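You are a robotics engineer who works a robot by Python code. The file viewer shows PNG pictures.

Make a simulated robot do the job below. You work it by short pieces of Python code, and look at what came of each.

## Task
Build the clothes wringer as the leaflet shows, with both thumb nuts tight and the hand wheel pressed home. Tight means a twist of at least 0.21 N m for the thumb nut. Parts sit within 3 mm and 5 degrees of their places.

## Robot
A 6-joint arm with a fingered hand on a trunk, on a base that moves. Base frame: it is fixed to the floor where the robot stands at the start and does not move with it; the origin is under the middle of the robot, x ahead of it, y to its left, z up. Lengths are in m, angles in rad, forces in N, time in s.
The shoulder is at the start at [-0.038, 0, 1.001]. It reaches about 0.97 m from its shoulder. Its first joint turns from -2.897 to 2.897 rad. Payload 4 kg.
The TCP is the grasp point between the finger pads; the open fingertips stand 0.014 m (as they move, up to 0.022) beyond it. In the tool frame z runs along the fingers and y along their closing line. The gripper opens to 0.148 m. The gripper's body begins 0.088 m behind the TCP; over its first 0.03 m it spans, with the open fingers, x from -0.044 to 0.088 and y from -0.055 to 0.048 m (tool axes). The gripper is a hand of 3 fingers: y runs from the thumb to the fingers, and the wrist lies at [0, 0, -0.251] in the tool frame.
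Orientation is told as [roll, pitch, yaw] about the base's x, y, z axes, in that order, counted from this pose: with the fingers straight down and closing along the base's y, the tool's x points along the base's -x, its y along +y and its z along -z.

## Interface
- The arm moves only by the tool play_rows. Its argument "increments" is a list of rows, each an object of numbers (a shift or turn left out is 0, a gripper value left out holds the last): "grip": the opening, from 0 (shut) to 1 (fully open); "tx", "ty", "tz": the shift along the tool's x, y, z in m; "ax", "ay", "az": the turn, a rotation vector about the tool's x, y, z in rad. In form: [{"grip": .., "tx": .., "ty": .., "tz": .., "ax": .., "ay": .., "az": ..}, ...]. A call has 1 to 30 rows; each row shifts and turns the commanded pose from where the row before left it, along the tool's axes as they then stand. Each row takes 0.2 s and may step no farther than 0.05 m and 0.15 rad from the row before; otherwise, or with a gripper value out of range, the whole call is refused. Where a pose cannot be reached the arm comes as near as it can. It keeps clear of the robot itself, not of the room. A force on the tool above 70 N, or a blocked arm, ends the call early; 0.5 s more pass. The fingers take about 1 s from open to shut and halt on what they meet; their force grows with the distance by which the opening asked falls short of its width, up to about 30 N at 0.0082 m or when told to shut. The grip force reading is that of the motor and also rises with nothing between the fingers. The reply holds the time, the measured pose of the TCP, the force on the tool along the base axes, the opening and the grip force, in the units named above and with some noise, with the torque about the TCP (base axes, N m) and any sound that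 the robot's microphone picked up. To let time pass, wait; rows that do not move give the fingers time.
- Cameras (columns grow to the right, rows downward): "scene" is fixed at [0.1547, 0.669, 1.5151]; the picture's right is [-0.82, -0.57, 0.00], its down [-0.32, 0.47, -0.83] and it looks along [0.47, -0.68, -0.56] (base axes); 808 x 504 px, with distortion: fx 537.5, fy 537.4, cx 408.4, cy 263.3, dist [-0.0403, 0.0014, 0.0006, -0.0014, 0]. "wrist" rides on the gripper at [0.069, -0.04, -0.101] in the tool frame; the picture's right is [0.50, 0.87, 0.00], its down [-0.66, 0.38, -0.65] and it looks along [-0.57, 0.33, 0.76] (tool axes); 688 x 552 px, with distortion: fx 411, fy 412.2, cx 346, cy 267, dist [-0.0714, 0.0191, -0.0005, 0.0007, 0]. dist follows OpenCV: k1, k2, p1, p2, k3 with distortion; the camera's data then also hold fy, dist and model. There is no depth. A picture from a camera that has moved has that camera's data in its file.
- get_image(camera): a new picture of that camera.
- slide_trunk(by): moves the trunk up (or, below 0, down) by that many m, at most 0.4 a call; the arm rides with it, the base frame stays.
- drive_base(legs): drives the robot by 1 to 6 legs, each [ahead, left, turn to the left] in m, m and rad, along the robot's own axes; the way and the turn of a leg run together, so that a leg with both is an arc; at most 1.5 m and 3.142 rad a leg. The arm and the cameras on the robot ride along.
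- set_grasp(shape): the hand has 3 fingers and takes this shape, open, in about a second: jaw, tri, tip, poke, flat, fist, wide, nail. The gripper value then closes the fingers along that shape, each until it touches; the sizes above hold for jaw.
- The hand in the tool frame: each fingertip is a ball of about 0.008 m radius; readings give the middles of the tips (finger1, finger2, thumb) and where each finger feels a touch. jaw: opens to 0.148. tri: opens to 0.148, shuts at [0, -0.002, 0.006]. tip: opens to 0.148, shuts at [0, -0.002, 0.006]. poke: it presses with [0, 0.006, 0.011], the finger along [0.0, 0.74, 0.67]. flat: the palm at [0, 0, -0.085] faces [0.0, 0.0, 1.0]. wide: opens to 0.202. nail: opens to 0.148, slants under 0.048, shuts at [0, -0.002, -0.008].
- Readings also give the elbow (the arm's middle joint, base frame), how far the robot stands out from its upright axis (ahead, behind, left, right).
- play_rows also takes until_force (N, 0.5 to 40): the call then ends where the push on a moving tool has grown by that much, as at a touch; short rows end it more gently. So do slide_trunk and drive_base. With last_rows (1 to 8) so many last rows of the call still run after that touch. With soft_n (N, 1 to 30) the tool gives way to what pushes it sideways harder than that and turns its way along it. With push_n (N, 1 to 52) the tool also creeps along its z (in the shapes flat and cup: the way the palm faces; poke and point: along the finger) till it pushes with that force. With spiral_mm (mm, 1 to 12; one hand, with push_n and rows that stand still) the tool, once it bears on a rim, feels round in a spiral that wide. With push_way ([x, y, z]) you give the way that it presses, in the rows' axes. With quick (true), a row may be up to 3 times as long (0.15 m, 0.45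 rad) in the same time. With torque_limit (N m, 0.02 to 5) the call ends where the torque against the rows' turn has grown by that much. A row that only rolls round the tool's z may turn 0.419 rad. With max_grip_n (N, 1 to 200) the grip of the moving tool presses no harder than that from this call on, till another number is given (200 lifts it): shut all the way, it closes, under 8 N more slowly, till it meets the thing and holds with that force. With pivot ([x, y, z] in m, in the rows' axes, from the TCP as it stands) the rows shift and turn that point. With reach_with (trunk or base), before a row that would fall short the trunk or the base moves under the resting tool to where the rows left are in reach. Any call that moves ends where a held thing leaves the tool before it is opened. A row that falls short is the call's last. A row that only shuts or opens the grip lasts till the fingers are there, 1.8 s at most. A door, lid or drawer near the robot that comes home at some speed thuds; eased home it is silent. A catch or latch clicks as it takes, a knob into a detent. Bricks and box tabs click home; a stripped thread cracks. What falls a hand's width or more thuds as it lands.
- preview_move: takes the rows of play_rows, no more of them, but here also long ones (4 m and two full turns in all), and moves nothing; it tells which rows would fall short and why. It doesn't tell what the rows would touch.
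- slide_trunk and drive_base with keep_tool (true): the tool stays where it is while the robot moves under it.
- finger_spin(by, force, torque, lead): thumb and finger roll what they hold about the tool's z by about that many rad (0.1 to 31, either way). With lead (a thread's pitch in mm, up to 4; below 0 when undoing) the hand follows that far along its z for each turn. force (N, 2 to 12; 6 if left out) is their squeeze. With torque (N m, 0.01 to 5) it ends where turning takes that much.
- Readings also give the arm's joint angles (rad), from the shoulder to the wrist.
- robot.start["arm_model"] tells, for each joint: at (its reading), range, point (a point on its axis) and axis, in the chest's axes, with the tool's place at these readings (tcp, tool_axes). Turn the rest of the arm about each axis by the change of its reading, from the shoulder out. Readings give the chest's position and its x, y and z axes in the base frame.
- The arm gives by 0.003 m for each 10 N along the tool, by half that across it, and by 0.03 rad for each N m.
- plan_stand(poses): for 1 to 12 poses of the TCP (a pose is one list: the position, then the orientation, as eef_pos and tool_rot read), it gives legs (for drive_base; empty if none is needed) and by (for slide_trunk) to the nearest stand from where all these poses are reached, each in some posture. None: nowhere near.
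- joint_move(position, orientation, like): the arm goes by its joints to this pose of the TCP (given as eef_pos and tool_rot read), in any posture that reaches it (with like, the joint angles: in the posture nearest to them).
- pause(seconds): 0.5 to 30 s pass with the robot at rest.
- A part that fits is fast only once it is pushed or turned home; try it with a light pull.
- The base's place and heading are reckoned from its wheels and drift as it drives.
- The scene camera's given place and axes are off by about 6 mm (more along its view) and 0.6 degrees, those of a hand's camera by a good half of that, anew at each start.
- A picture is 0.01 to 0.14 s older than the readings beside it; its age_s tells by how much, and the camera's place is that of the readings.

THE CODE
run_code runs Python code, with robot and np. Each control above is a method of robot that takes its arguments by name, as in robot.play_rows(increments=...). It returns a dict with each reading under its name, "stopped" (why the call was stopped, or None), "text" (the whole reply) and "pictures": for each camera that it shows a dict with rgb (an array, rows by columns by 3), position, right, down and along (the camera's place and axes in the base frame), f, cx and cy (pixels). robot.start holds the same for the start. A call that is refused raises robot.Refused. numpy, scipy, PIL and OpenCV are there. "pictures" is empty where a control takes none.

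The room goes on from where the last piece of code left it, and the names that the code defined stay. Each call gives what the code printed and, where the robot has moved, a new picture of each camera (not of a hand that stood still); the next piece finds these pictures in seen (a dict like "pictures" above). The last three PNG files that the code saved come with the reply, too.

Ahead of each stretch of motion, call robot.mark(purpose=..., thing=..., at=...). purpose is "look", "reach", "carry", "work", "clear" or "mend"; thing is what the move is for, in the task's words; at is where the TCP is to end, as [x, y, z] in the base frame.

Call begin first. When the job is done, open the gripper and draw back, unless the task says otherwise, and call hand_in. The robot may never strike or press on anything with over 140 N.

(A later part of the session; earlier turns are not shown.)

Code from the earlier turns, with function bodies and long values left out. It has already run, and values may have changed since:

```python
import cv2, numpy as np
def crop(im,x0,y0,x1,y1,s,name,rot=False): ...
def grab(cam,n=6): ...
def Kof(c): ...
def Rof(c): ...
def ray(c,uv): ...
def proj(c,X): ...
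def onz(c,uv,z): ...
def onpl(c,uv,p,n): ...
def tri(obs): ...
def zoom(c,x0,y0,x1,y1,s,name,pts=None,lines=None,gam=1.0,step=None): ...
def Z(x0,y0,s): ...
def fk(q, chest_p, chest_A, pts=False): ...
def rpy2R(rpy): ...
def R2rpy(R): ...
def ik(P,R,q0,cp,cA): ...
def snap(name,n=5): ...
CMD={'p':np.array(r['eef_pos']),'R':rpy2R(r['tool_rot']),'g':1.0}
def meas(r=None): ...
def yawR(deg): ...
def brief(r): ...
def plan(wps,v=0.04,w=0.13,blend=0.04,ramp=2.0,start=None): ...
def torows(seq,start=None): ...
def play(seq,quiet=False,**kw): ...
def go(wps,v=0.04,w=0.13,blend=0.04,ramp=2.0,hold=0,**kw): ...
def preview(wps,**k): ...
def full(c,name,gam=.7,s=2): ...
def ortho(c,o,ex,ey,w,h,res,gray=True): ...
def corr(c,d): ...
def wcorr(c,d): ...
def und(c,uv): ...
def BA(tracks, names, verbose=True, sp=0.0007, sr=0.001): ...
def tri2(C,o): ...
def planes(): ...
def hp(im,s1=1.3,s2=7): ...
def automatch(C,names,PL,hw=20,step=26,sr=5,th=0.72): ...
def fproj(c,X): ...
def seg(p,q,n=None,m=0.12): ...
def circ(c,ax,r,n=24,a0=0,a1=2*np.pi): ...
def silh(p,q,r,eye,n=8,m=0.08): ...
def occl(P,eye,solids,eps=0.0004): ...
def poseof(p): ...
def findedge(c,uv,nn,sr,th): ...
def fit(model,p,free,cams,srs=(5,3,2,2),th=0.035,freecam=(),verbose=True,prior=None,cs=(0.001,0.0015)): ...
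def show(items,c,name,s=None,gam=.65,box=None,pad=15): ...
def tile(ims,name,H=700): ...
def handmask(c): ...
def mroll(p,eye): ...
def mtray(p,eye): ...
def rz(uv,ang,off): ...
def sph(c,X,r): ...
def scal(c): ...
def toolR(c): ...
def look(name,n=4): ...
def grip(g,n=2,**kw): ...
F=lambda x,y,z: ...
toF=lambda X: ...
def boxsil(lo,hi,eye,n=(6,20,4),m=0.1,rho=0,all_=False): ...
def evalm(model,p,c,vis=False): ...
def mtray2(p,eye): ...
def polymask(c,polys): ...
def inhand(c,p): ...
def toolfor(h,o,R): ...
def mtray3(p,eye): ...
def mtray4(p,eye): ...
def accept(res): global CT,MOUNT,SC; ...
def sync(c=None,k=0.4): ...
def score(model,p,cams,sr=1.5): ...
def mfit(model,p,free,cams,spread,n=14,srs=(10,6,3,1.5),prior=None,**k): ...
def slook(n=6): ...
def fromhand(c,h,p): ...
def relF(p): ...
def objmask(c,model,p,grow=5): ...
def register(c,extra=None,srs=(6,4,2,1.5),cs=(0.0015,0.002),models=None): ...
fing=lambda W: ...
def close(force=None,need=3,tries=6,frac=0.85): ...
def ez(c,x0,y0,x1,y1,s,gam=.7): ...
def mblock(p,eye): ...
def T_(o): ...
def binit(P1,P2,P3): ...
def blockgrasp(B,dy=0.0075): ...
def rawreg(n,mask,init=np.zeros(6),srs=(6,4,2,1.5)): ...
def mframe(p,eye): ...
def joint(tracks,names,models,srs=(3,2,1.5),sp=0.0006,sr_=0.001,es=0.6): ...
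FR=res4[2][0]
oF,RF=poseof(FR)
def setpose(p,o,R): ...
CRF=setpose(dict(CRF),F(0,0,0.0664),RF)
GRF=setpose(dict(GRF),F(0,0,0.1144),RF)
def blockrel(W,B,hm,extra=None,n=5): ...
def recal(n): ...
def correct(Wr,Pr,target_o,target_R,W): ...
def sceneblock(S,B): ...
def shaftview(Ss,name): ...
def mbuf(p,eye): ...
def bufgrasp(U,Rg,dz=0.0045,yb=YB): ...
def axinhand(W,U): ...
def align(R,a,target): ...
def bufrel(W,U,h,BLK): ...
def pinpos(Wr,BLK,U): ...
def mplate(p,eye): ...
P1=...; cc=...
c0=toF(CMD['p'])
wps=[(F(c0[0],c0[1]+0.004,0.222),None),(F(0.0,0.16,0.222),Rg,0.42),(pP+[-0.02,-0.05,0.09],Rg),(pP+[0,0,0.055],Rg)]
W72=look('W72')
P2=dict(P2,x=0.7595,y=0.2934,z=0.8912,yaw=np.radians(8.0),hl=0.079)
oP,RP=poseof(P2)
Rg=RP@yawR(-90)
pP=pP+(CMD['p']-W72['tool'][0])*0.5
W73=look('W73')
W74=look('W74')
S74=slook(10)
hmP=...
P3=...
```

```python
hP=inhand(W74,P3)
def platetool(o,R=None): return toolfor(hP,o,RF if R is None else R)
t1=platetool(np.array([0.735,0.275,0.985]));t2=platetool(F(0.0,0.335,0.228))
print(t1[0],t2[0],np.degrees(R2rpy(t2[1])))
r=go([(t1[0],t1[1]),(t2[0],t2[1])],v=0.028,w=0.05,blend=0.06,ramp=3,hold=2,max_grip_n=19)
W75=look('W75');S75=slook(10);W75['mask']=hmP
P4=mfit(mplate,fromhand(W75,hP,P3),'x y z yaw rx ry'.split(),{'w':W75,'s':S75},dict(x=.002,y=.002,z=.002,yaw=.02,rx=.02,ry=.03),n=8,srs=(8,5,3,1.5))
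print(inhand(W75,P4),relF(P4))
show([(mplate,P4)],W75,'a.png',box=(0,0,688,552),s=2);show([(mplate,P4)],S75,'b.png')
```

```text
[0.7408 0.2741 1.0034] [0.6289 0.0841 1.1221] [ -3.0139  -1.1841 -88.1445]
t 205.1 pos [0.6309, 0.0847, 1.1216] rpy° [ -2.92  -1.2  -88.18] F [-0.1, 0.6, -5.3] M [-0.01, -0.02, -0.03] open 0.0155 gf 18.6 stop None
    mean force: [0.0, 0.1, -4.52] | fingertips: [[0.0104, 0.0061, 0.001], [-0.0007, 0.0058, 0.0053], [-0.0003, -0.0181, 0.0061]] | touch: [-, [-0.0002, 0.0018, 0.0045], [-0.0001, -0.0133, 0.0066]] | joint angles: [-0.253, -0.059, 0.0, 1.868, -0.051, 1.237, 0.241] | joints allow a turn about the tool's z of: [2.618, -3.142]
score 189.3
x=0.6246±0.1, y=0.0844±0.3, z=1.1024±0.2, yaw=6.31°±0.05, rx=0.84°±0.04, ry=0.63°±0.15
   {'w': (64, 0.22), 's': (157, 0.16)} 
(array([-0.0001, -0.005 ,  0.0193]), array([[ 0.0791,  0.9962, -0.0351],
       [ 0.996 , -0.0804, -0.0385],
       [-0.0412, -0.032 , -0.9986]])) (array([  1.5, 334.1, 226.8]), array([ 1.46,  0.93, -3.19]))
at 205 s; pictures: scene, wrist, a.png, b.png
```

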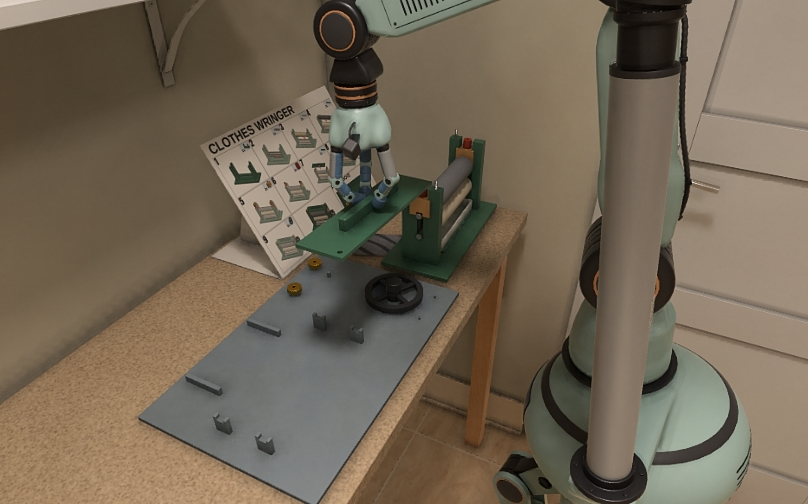

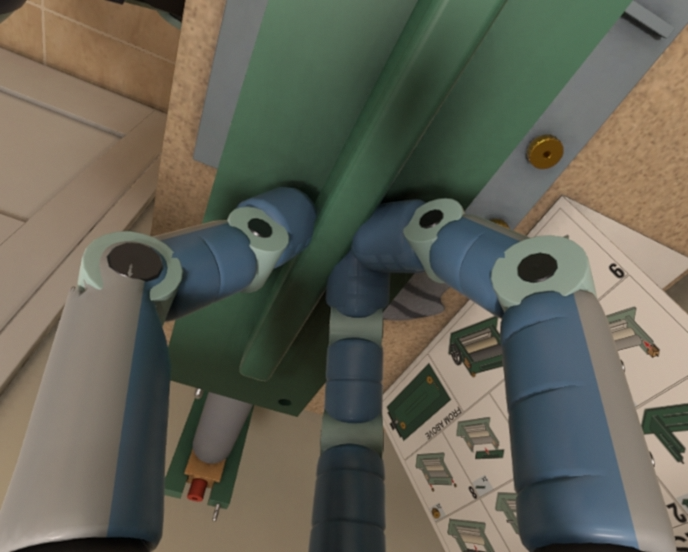

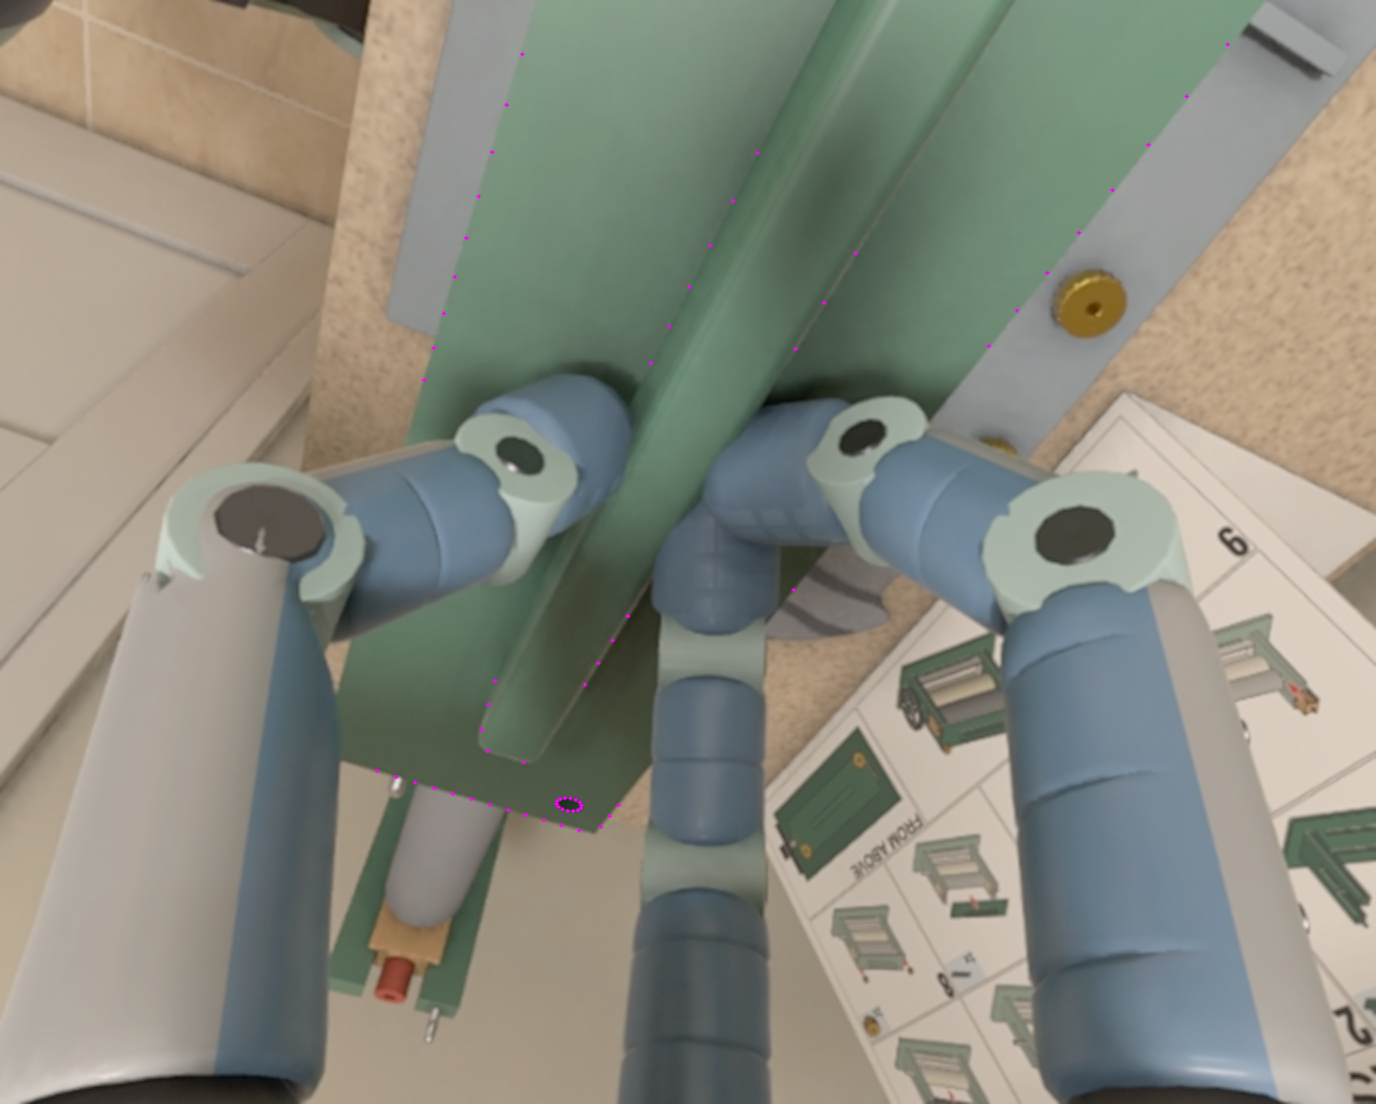

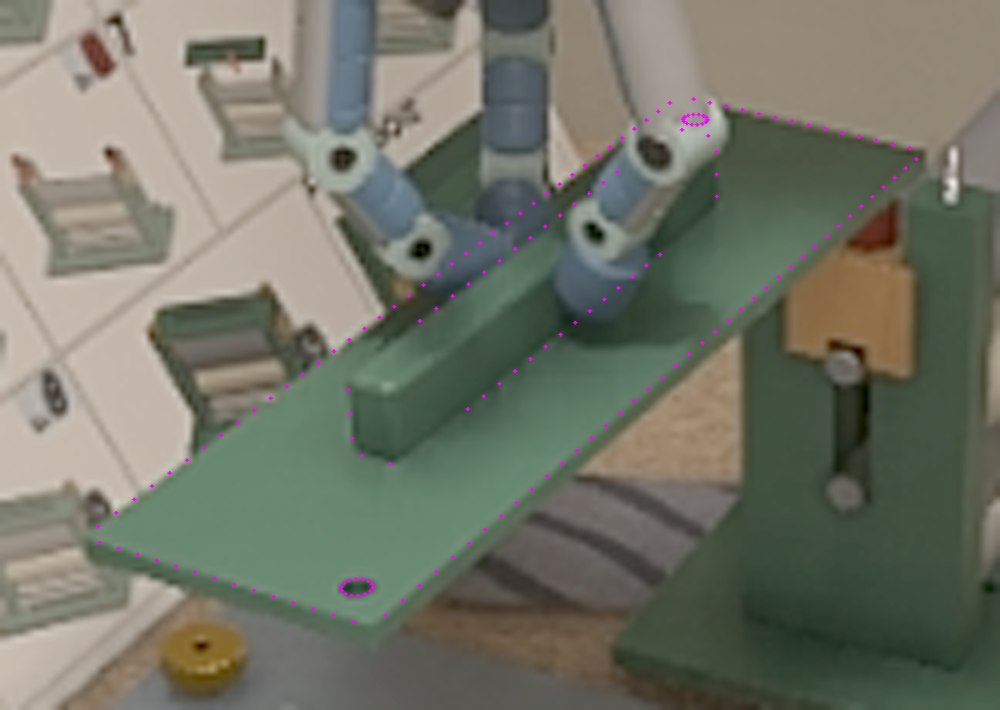

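```python
Pt,_=fit(mplate,dict(P4,bot=1,T=0.007),['T'],{'s':S75},srs=(2,1.5));Pt2,_=fit(mplate,dict(P1,bot=1,T=0.007),['T'],{n:cc[n] for n in('W47','W54','W53','W48')},srs=(4,2,1.5))
hP=inhand(W75,P4)
t1=platetool(F(0,0.06,0.226));t2=platetool(F(0,0,0.209));print(np.degrees(R2rpy(t2[1])))
r=go([t1,t2],v=0.025,w=0.04,blend=0.04,ramp=3,hold=2)
def platerel(W,S,h,P,n=4,spread=1.):
    W['mask']=hmP
    Pw=mfit(mplate,fromhand(W,h,P),'x y z yaw rx ry'.split(),{'w':W,'s':S},{k:v*spread for k,v in dict(x=.001,y=.001,z=.001,yaw=.01,rx=.01,ry=.01).items()},n=n,srs=(6,4,2,1.5))
    fm=objmask(W,mplate,Pw,4)|objmask(W,mroll,CRF,2)|objmask(W,mroll,GRF,2)
    Wr=register(W,fm,srs=(4,3,2,1.5))
    Pr,cc=fit(mplate,Pw,'x y z yaw rx ry'.split(),{'w':Wr,'s':S},srs=(3,2,1.5),freecam=('w',),cs=(0.0005,0.0007))
    o,R=poseof(Pr);print('plate in frame',*relF(Pr))
    for k in(1,-1): print(' hole',k,((toF(o+R@[-k*0.028,k*0.128,-Pr['T']])-[-k*0.028,k*0.128,0.189])*1e3).round(1))
    W2=dict(Wr,**{k:cc['w'][k] for k in('position','right','down','along')});dR=Rof(W2).T@Rof(Wr);W2['tool']=(W2['position']+dR@(Wr['tool'][0]-Wr['position']),dR@Wr['tool'][1])
    return W2,Pr,inhand(W2,Pr)
P4=dict(P4,T=round(Pt2['T'],4),W=0.04,L=0.14,Bs=0.028,Am=0.128,rh=0.0036)
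W76=look('W76');S76=slook(12)
W76r,P5,hP=platerel(W76,S76,hP,P4)
show([(mplate,P5),(mframe,FR)],W76r,'a.png',box=(0,0,688,552),s=2);show([(mplate,P5),(mframe,FR)],S76,'b.png',box=(390,105,505,215))
```

```text
T=0.0059±0.2
   {'s': (197, 0.16)} 
T=0.0058±0.1
   {'W47': (79, 0.15), 'W54': (58, 0.18), 'W53': (58, 0.13), 'W48': (76, 0.18)} 
[ -1.8896  -2.6285 -85.0421]
t 209.4 pos [0.6865, -0.2432, 1.1068] rpy° [ -1.72  -2.35 -85.08] F [0.1, 0.2, -6.0] M [-0.02, -0.02, 0.0] open 0.0159 gf 19.5 stop None
    mean force: [0.12, -0.21, -5.25] | fingertips: [[0.0094, 0.0057, 0.0012], [-0.0018, 0.0052, 0.0051], [-0.0003, -0.0181, 0.0061]] | touch: [-, [-0.0016, 0.002, 0.0047], [0.0005, -0.0136, 0.0055]] | joint angles: [0.527, 0.215, 0.0, 1.562, 0.028, 1.232, -0.614] | joints allow a turn about the tool's z of: [3.491, -2.269]
score 124.4
x=0.6793±0.1, y=-0.2400±0.5, z=1.0879±0.2, yaw=6.57°±0.08, rx=-0.22°±0.08, ry=-1.16°±0.20
   {'w': (34, 0.32), 's': (138, 0.44)} 

   {'c': (11, 0.13)} [-0.7 -0.1  0.1 -0.2  0.4 -0.9]
tool shift (frame mm) [-0.8 -0.   0.1]
x=0.6791±0.4, y=-0.2410±0.6, z=1.0879±0.3, yaw=5.26°±0.08, rx=-0.04°±0.09, ry=0.90°±0.13
   {'w': (61, 0.15), 's': (129, 0.23)} [ 0.4  0.3 -0.   0.1 -0.1 -0.1]
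plate in frame [  1.3   4.4 208.5] [ 0.57  1.22 -4.24]
 hole 1 [10.8  6.1 15.6]
 hole -1 [-8.4  2.7 11.9]
at 209 s; pictures: scene, wrist, a.png, b.png
```

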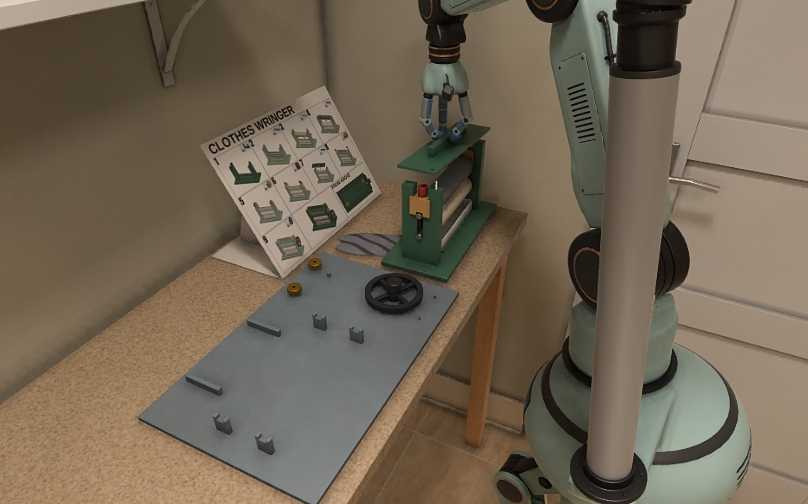

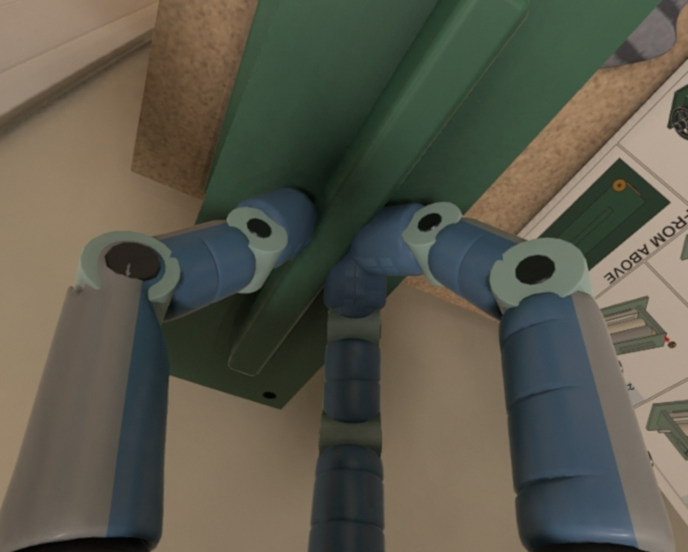

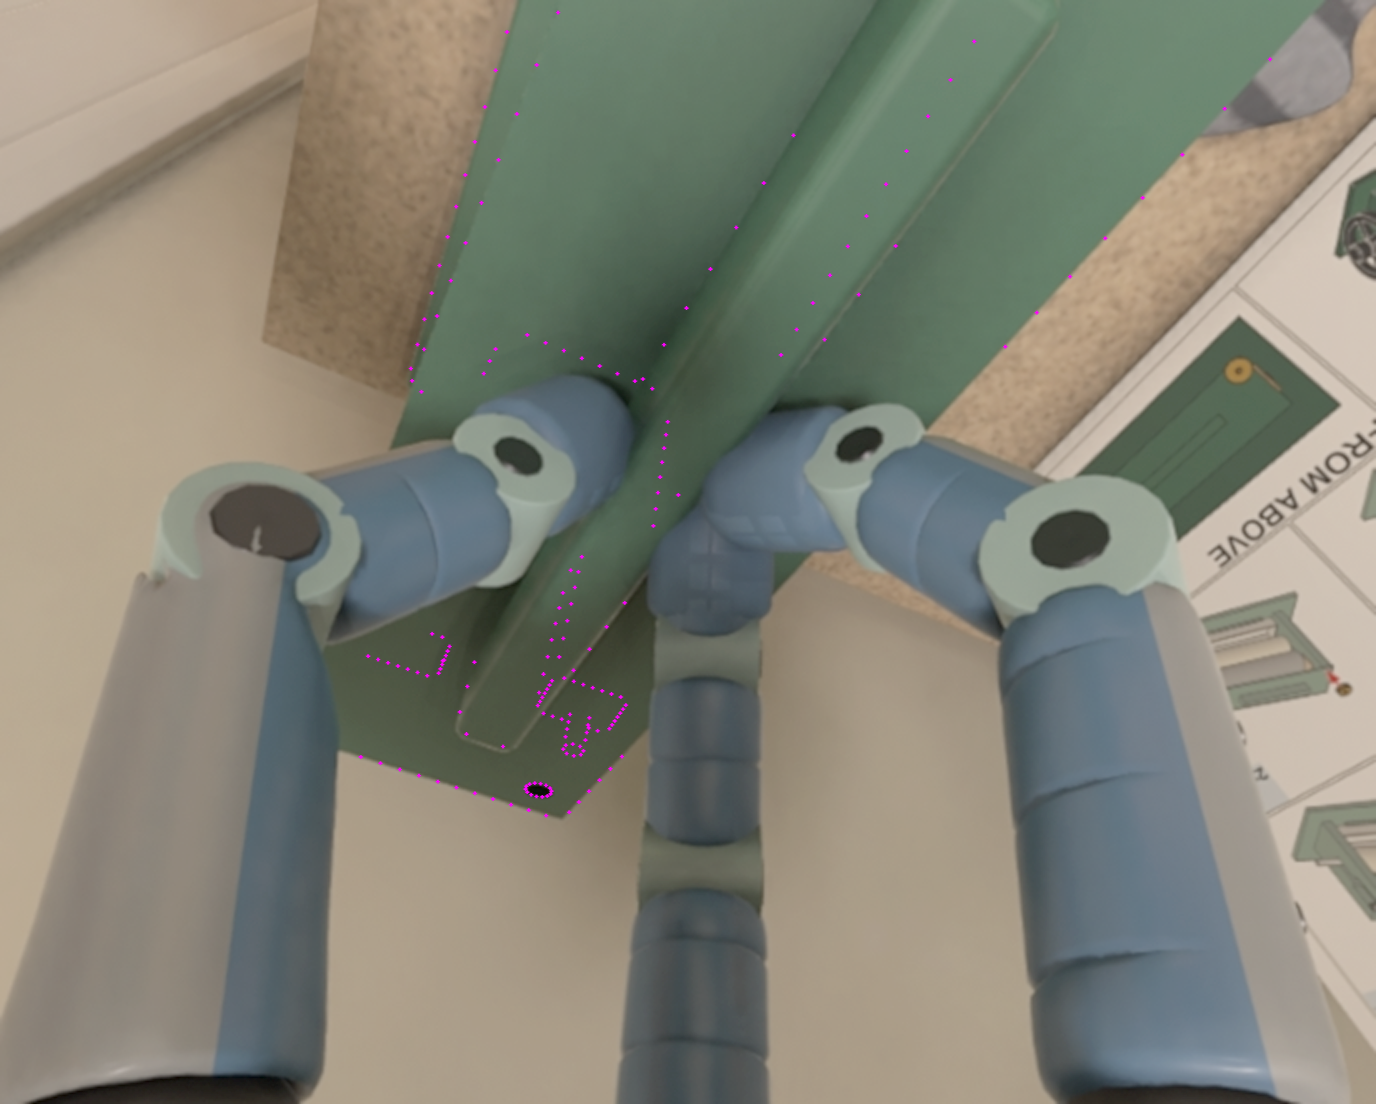

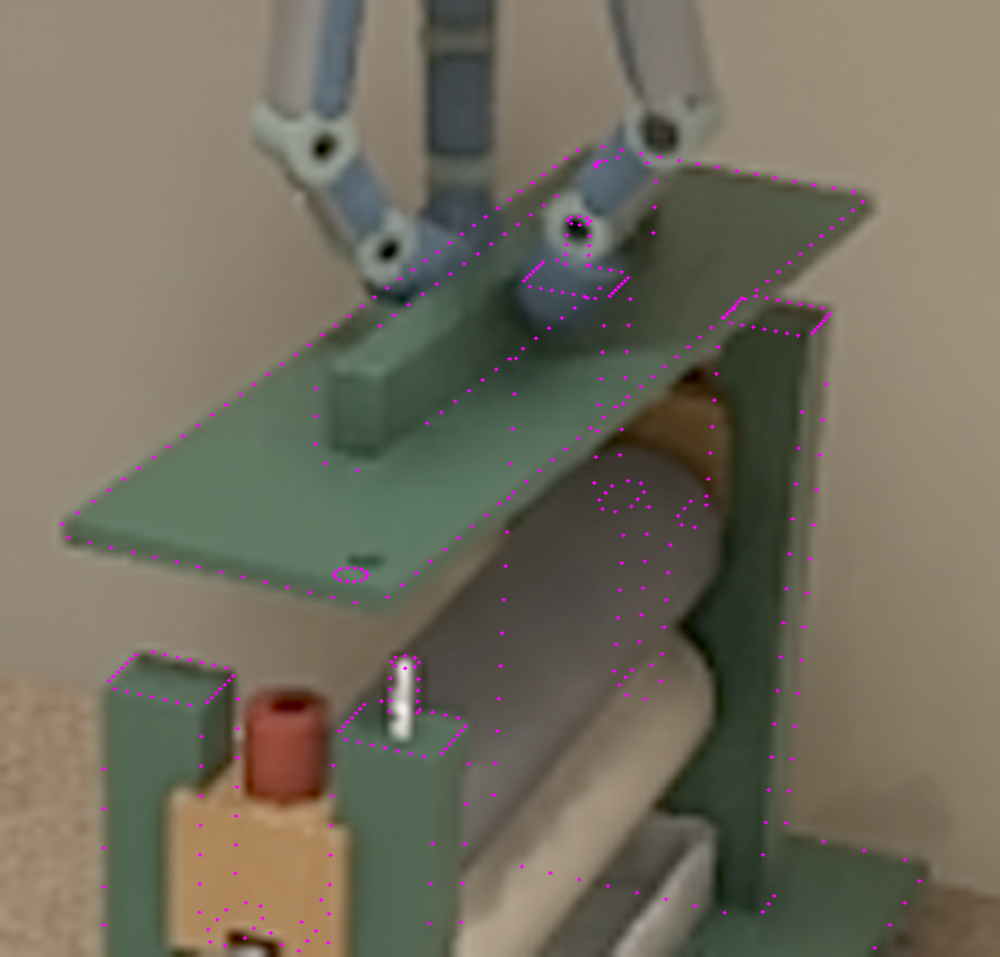

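```python
def scenehand(S):
    a=cv2.GaussianBlur(S['rgb'].astype(np.float32),(0,0),0.7);mm=((a[...,2]>1.02*a[...,1])&(a[...,2]>1.15*a[...,0])).astype(np.uint8)
    return cv2.dilate(mm,np.ones((5,5)))>0
def mplate2(p,eye):
    W,L,T,hw,hl,hh=[p[k] for k in('W','L','T','hw','hl','hh')];E=[]
    for k in(1,-1):
        E+=[seg((k*W,-L,0),(k*W,L,0),50,.02),seg((-W,k*L,0),(W,k*L,0),20,.06),circ((-k*p['Bs'],k*p['Am'],0),(0,0,1),p['rh'],14),
            seg((k*W,-L,-T),(k*W,L,-T),40,.02),seg((-W,k*L,-T),(W,k*L,-T),20,.06)]
    E+=boxsil((-hw,-hl,0),(hw,hl,hh),eye,n=(3,14,4),m=0.2,rho=0.0015)
    return E,[('b',(-W,-L,-T),(W,L,0)),('b',(-hw+.0005,-hl+.0005,-0.002),(hw-.0005,hl-.0005,hh-.0005))]
S76['mask']=scenehand(S76)|polymask(S76,[[(418,100),(475,100),(470,135),(455,146),(430,142)]])
W76['mask']=hmP
Pw,_=fit(mplate2,dict(P5,T=0.006),'x y z yaw rx ry'.split(),{'w':W76},srs=(3,2,1.5));print(relF(Pw),inhand(W76,Pw)[0])
Ps=mfit(mplate2,setpose(dict(P5,T=0.006),F(0.001,0.0,0.2085),poseof(P5)[1]),'x y z yaw rx ry'.split(),{'w':W76,'s':S76},dict(x=.0005,y=.002,z=.001),n=8,srs=(2,1.5),freecam=('w',),cs=(0.001,0.0015));print(relF(Ps),inhand(W76,Ps)[0])
show([(mplate2,Ps)],W76,'a.png',box=(0,0,688,552),s=2);show([(mplate2,Ps)],S76,'b.png',box=(390,115,500,195))
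```

```text
x=0.6798±0.1, y=-0.2431±0.5, z=1.0876±0.1, yaw=5.53°±0.07, rx=0.34°±0.11, ry=0.94°±0.12
   {'w': (77, 0.11)} 
(array([  1.7,   2.2, 208.2]), array([ 0.95,  1.25, -3.97])) [ 0.0019 -0.0057  0.0187]
score 192.6
x=0.6797±0.5, y=-0.2459±0.9, z=1.0877±0.5, yaw=5.75°±0.09, rx=0.74°±0.08, ry=1.04°±0.13
   {'w': (47, 0.09), 's': (163, 0.09)} [-0.4 -0.2  0.  -0.1 -0.3 -0.2]
(array([  1.1,  -0.5, 208.3]), array([ 1.36,  1.35, -3.75])) [-0.0008 -0.0061  0.0187]
at 209 s; pictures: a.png, b.png
```

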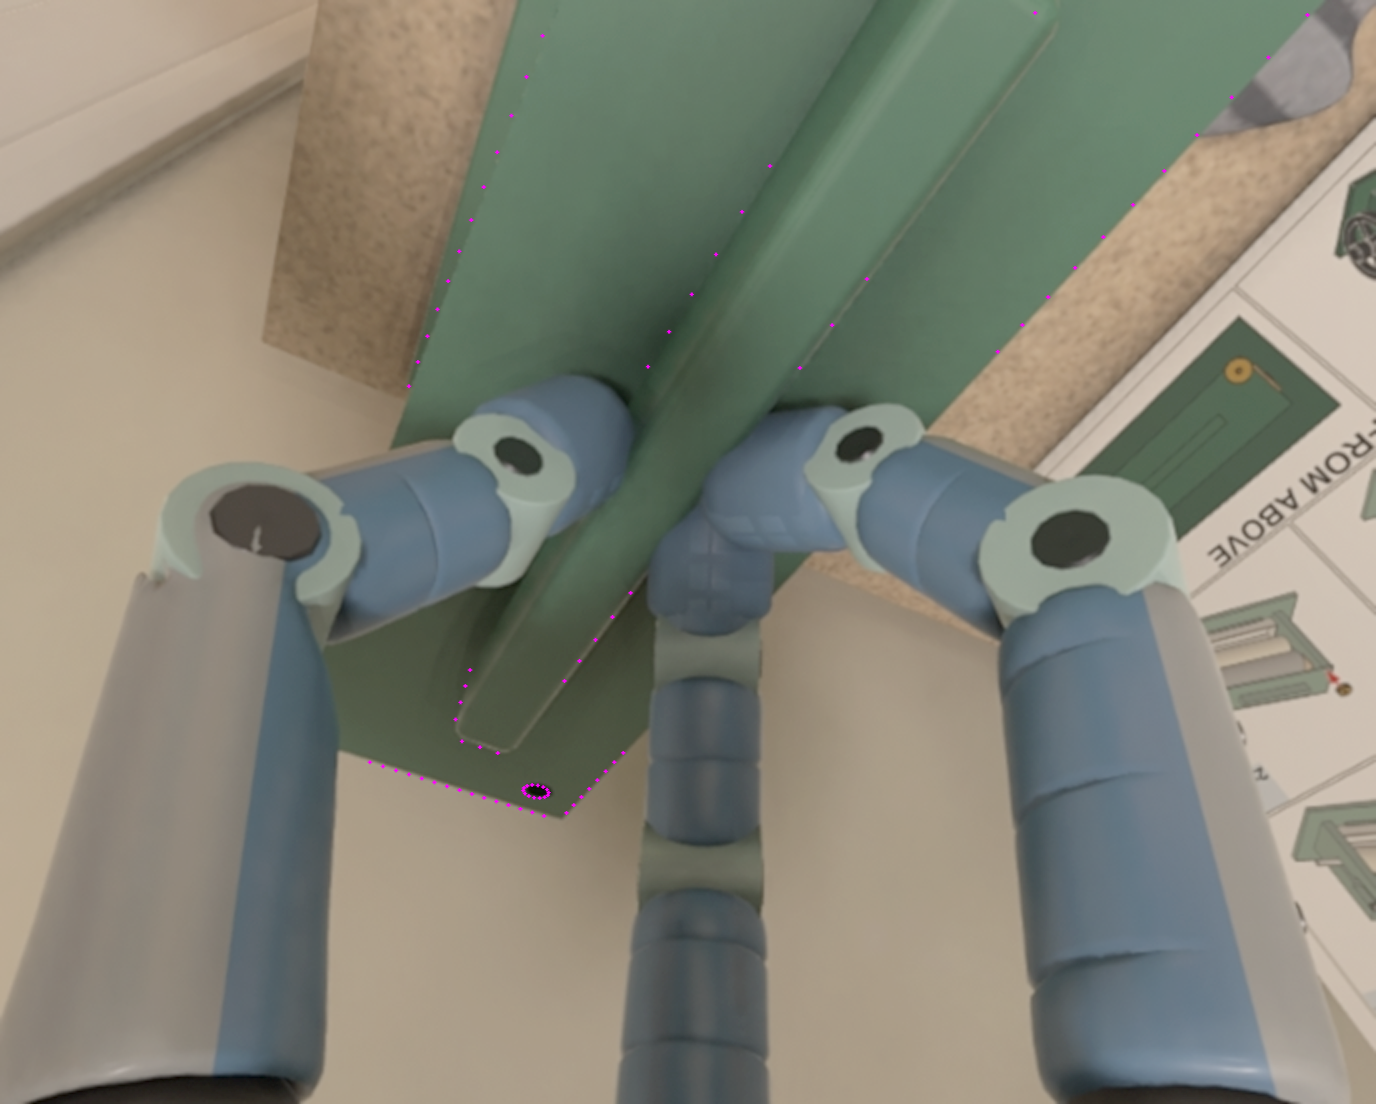

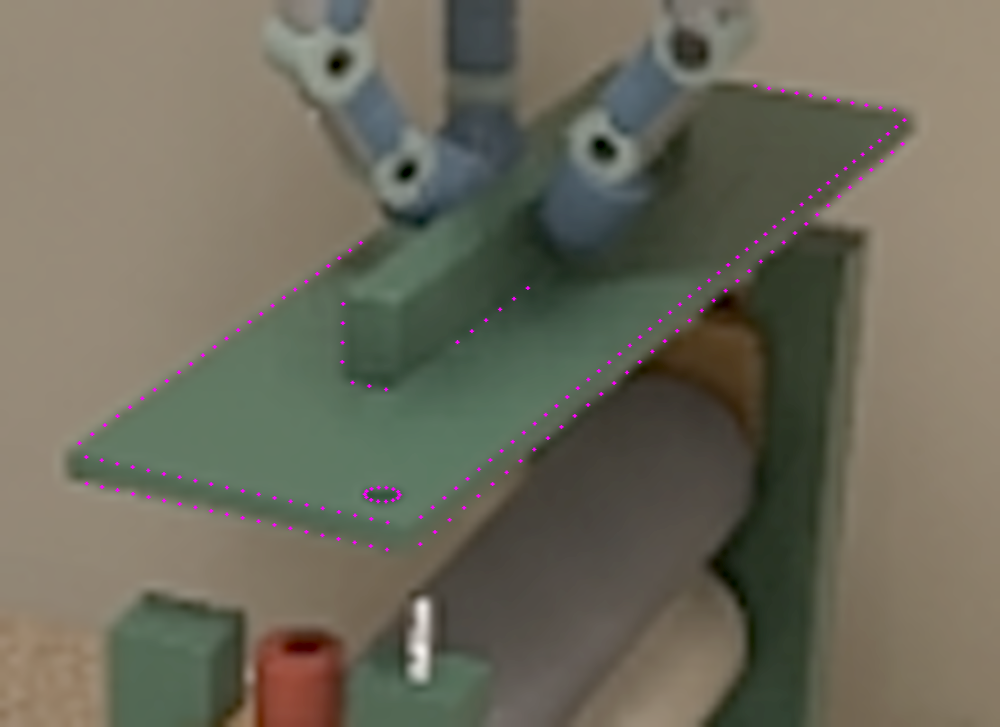

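```python
Ps2=setpose(Ps,F(0.0012,0.0002,0.2083),poseof(Ps)[1])
p,R=correct(W76,Ps2,F(0,0,0.1992),RF,W76)
r=go([(p+[0,0,0.005],R),(p,R)],v=0.004,w=0.02,ramp=1.5,hold=3)
def platerel(W,S,h,P,n=6):
    W['mask']=hmP;S['mask']=scenehand(S)|polymask(S,[(np.array([(-28,-40),(29,-40),(24,-5),(9,8),(-16,4)])+fproj(S,W['tool'][0][None])[0]+[0,4]).round().astype(int).tolist()])
    Pw=mfit(mplate2,fromhand(W,h,P),'x y z yaw rx ry'.split(),{'w':W},dict(yaw=.02,rx=.01,ry=.01),n=n,srs=(8,5,3,2,1.5));print(' wrist only',*relF(Pw),inhand(W,Pw)[0])
    o,R=poseof(Pw);P0=setpose(Pw,fromhand(W,h,P) and poseof(fromhand(W,h,P))[0],R)
    Pr=mfit(mplate2,P0,'x y z yaw rx ry'.split(),{'w':W,'s':S},dict(x=.0005,y=.0015,z=.0007),n=n,srs=(2,1.5),freecam=('w',),cs=(0.001,0.0015))
    o,R=poseof(Pr);print('plate in frame',*relF(Pr),inhand(W,Pr)[0])
    for k in(1,-1): print(' hole',k,((toF(o+R@[-k*0.028,k*0.128,-Pr['T']])-[-k*0.028,k*0.128,0.189])*1e3).round(1))
    return Pr,inhand(W,Pr)
W77=look('W77');S77=slook(16)
P6,hP=platerel(W77,S77,inhand(W76,Ps2),Ps)
show([(mplate2,P6)],W77,'a.png',box=(0,0,688,552),s=2);show([(mplate2,P6),(mframe,FR)],S77,'b.png',box=(390,115,500,205))
```

```text
t 211.9 pos [0.6839, -0.2436, 1.0986] rpy° [ -0.8   -4.07 -81.47] F [0.7, 0.7, -5.4] M [0.04, -0.01, 0.04] open 0.0159 gf 18.9 stop None
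    mean force: [0.11, -0.18, -4.68] | fingertips: [[0.0094, 0.0057, 0.0012], [-0.0018, 0.0052, 0.0051], [-0.0003, -0.0181, 0.0061]] | touch: [-, [-0.0014, 0.002, 0.0049], [-0.0001, -0.0135, 0.0057]] | joint angles: [0.522, 0.19, 0.0, 1.623, 0.016, 1.157, -0.667] | joints allow a turn about the tool's z of: [3.665, -2.269]
score 72.5
x=0.6781±0.1, y=-0.2461±0.5, z=1.0791±0.1, yaw=9.29°±0.06, rx=-0.54°±0.10, ry=-0.12°±0.11
   {'w': (79, 0.11)} 
 wrist only [ -0.5  -0.4 199.7] [ 0.09  0.15 -0.22] [-0.0006 -0.0056  0.0188]
score 210.0
x=0.6778±0.5, y=-0.2458±0.8, z=1.0792±0.5, yaw=9.27°±0.09, rx=-0.72°±0.09, ry=-0.07°±0.13
   {'w': (77, 0.11), 's': (164, 0.12)} [-0.2 -0.1  0.1 -1.2 -0.   0.5]
plate in frame [ -0.8  -0.1 199.9] [-0.08  0.19 -0.24] [-0.0003 -0.0059  0.0186]
 hole 1 [-0.2  0.1  4.8]
 hole -1 [-1.3 -0.2  4.9]
at 212 s; pictures: scene, wrist, a.png, b.png
```

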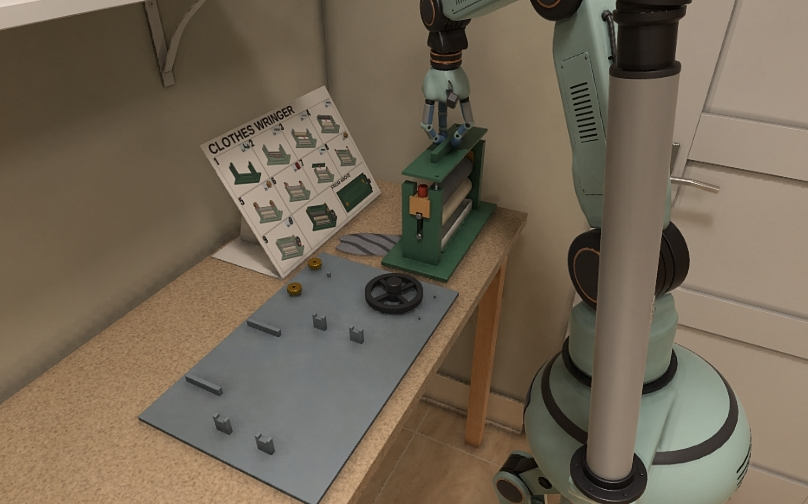

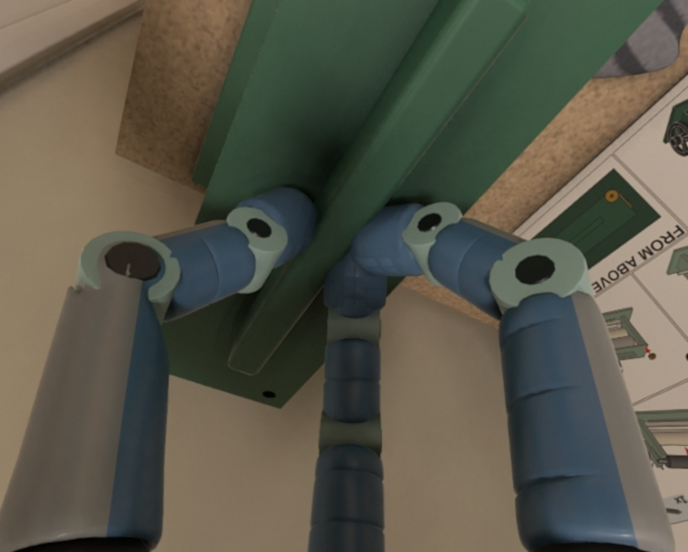

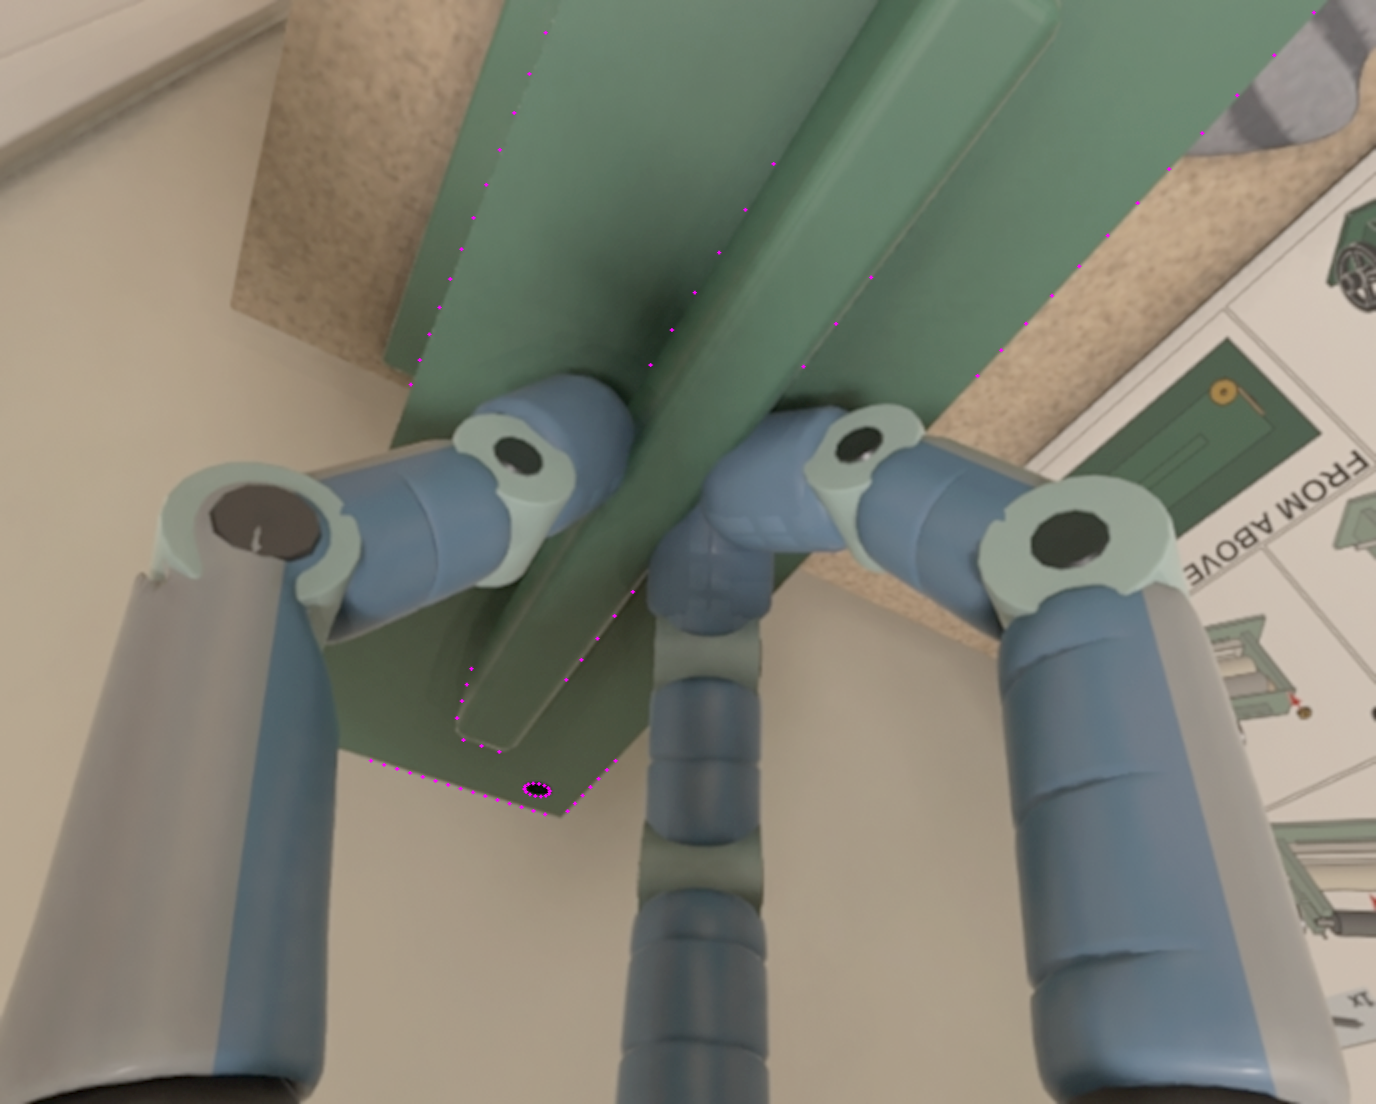

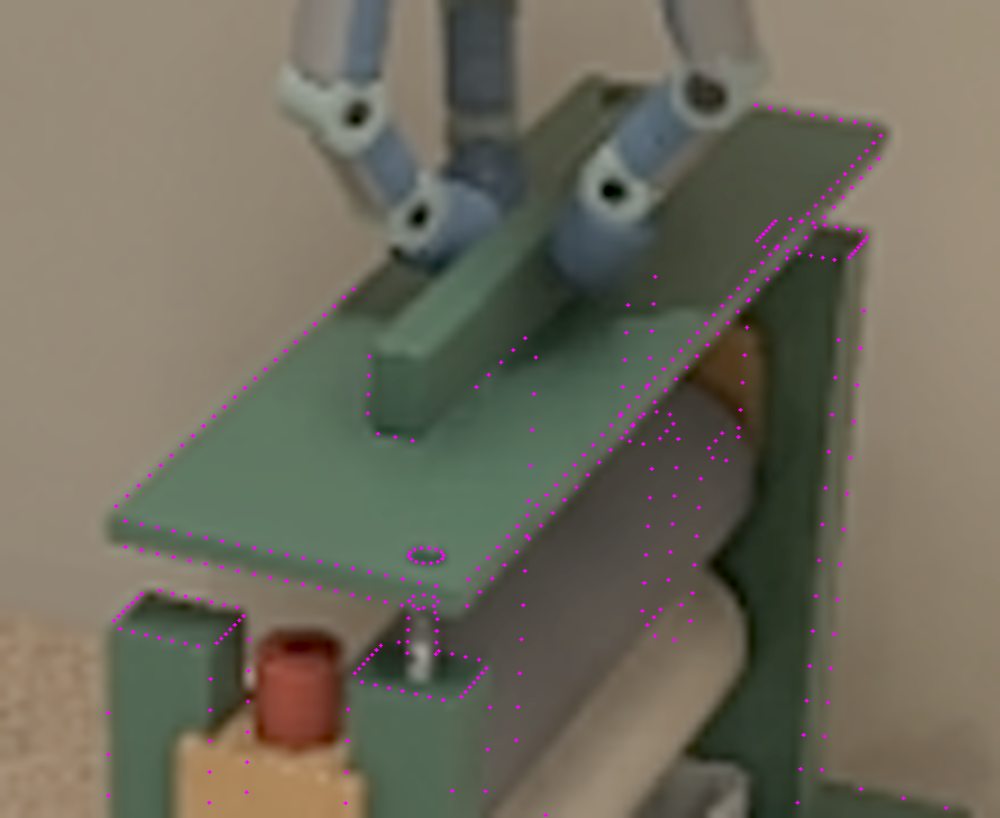

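```python
p,R=correct(W77,P6,F(0.0001,0,0.1975),RF,W77)
r=go([(p,R),(p-RF[:,2]*0.009,R)],v=0.0015,w=0.01,ramp=0,until_force=2.5)
W78=look('W78');S78=slook(16)
P7,hP2=platerel(W78,S78,hP,P6)
tile([show([(mplate2,P7)],W78,None,box=(200,340,340,430)),show([(mplate2,P7)],S78,None,box=(390,115,500,205))],'a.png',700)
```

```text
t 214.0 pos [0.6848, -0.244, 1.0872] rpy° [ -0.06  -3.78 -81.07] F [0.2, -0.1, -4.8] M [0.04, -0.02, 0.01] open 0.0159 gf 18.7 stop None
    fingertips: [[0.0094, 0.0057, 0.0012], [-0.0018, 0.0052, 0.0051], [-0.0003, -0.0181, 0.0061]] | touch: [-, [-0.0013, 0.0022, 0.005], [-0.0003, -0.0136, 0.006]] | joint angles: [0.524, 0.197, 0.0, 1.646, 0.026, 1.122, -0.682] | joints allow a turn about the tool's z of: [3.665, -2.269]
score 64.6
x=0.6795±0.1, y=-0.2466±0.5, z=1.0681±0.1, yaw=9.67°±0.06, rx=-0.31°±0.09, ry=-0.53°±0.11
   {'w': (77, 0.1)} 
 wrist only [  0.7  -1.  188.7] [ 0.33 -0.27  0.16] [-0.0006 -0.0057  0.0189]
score 199.9
x=0.6796±0.5, y=-0.2472±0.8, z=1.0673±0.4, yaw=9.77°±0.08, rx=-0.51°±0.08, ry=-0.70°±0.17
   {'w': (60, 0.17), 's': (172, 0.11)} [ 0.1  0.   0.  -0.   0.2 -0.2]
plate in frame [  0.7  -1.6 187.8] [ 0.13 -0.43  0.26] [-0.0012 -0.0057  0.0198]
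 hole 1 [ 0.2 -1.7 -7.1]
 hole -1 [ 1.3 -1.5 -7.2]
at 214 s; pictures: scene, wrist, a.png
```

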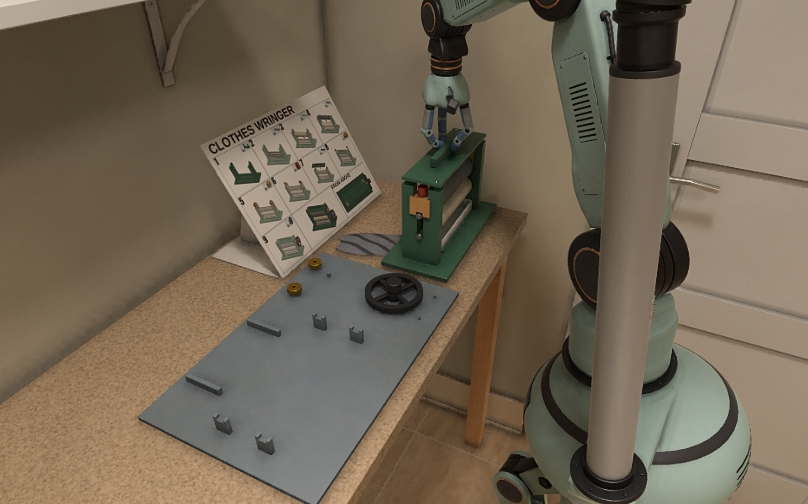

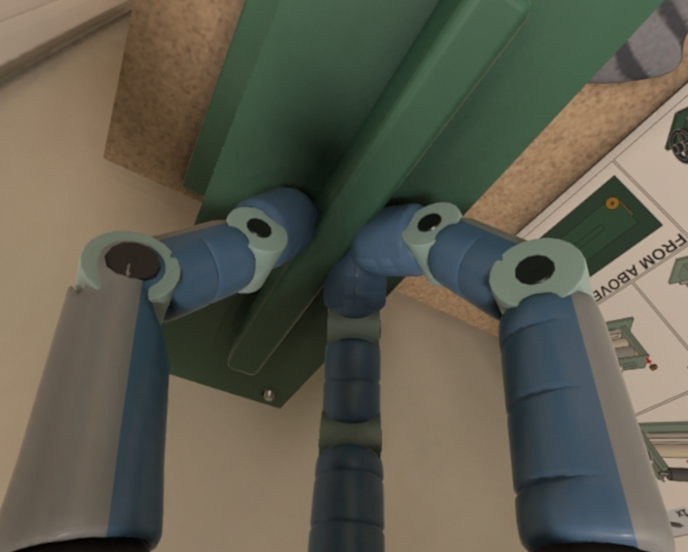

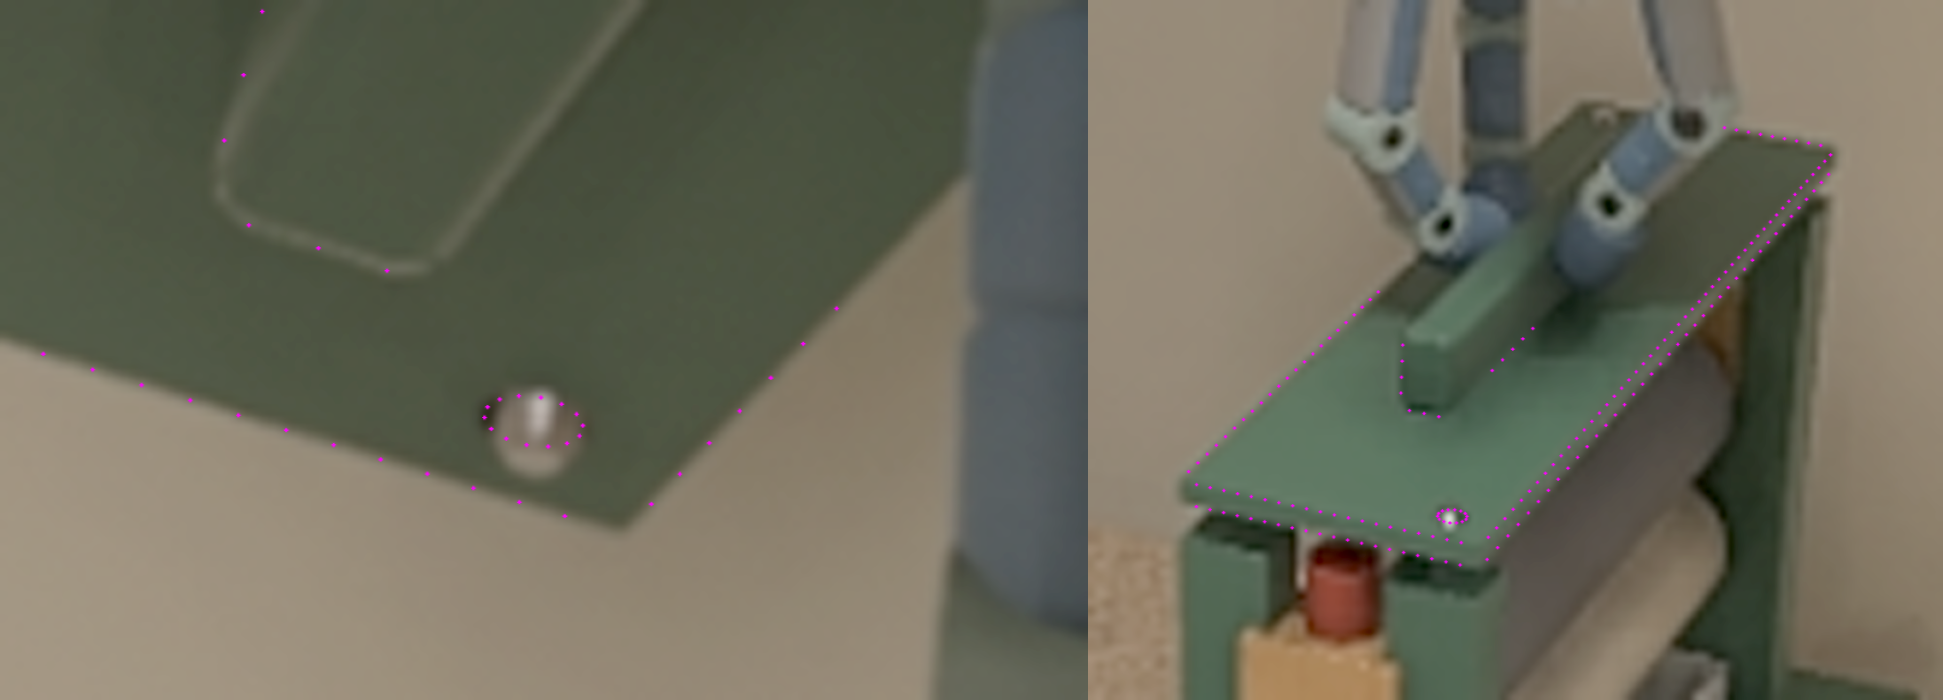

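```python
r=go([(CMD['p']-RF[:,2]*0.012,None)],v=0.002,ramp=0,until_force=5)
W79=look('W79');S79=slook(16)
P8,hP2=platerel(W79,S79,hP,P6)
tile([show([(mplate2,P8)],W79,None,box=(200,340,340,430)),show([(mplate2,P8)],S79,None,box=(390,115,500,205))],'a.png',700)
```

```text
t 215.9 pos [0.6831, -0.2445, 1.0761] rpy° [ -0.11  -3.9  -81.13] F [1.6, 0.0, -0.7] M [0.01, 0.01, 0.0] open 0.0159 gf 19.2 stop None
    fingertips: [[0.0094, 0.0057, 0.0012], [-0.0018, 0.0052, 0.0051], [-0.0003, -0.0181, 0.0061]] | touch: [-, [-0.0006, 0.002, 0.0048], [0.0005, -0.0131, 0.0062]] | joint angles: [0.522, 0.206, 0.0, 1.663, 0.024, 1.096, -0.681] | joints allow a turn about the tool's z of: [3.665, -2.269]
score 68.2
x=0.6780±0.1, y=-0.2472±0.5, z=1.0580±0.1, yaw=9.60°±0.07, rx=-0.60°±0.10, ry=-0.08°±0.12
   {'w': (81, 0.13)} 
 wrist only [ -0.9  -1.2 178.6] [0.03 0.19 0.1 ] [-0.0006 -0.0058  0.0185]
score 180.8
x=0.6786±0.6, y=-0.2463±1.1, z=1.0583±0.6, yaw=9.62°±0.10, rx=-0.81°±0.09, ry=-0.21°±0.18
   {'w': (48, 0.16), 's': (161, 0.11)} [ 0.6  0.2  0.3 -0.4 -0.   0.3]
plate in frame [ -0.1  -0.4 178.9] [-0.17  0.06  0.11] [ 0.0002 -0.0051  0.0182]
 hole 1 [ -0.4  -0.5 -16.5]
 hole -1 [  0.1  -0.4 -15.8]
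at 216 s; pictures: scene, wrist, a.png
```

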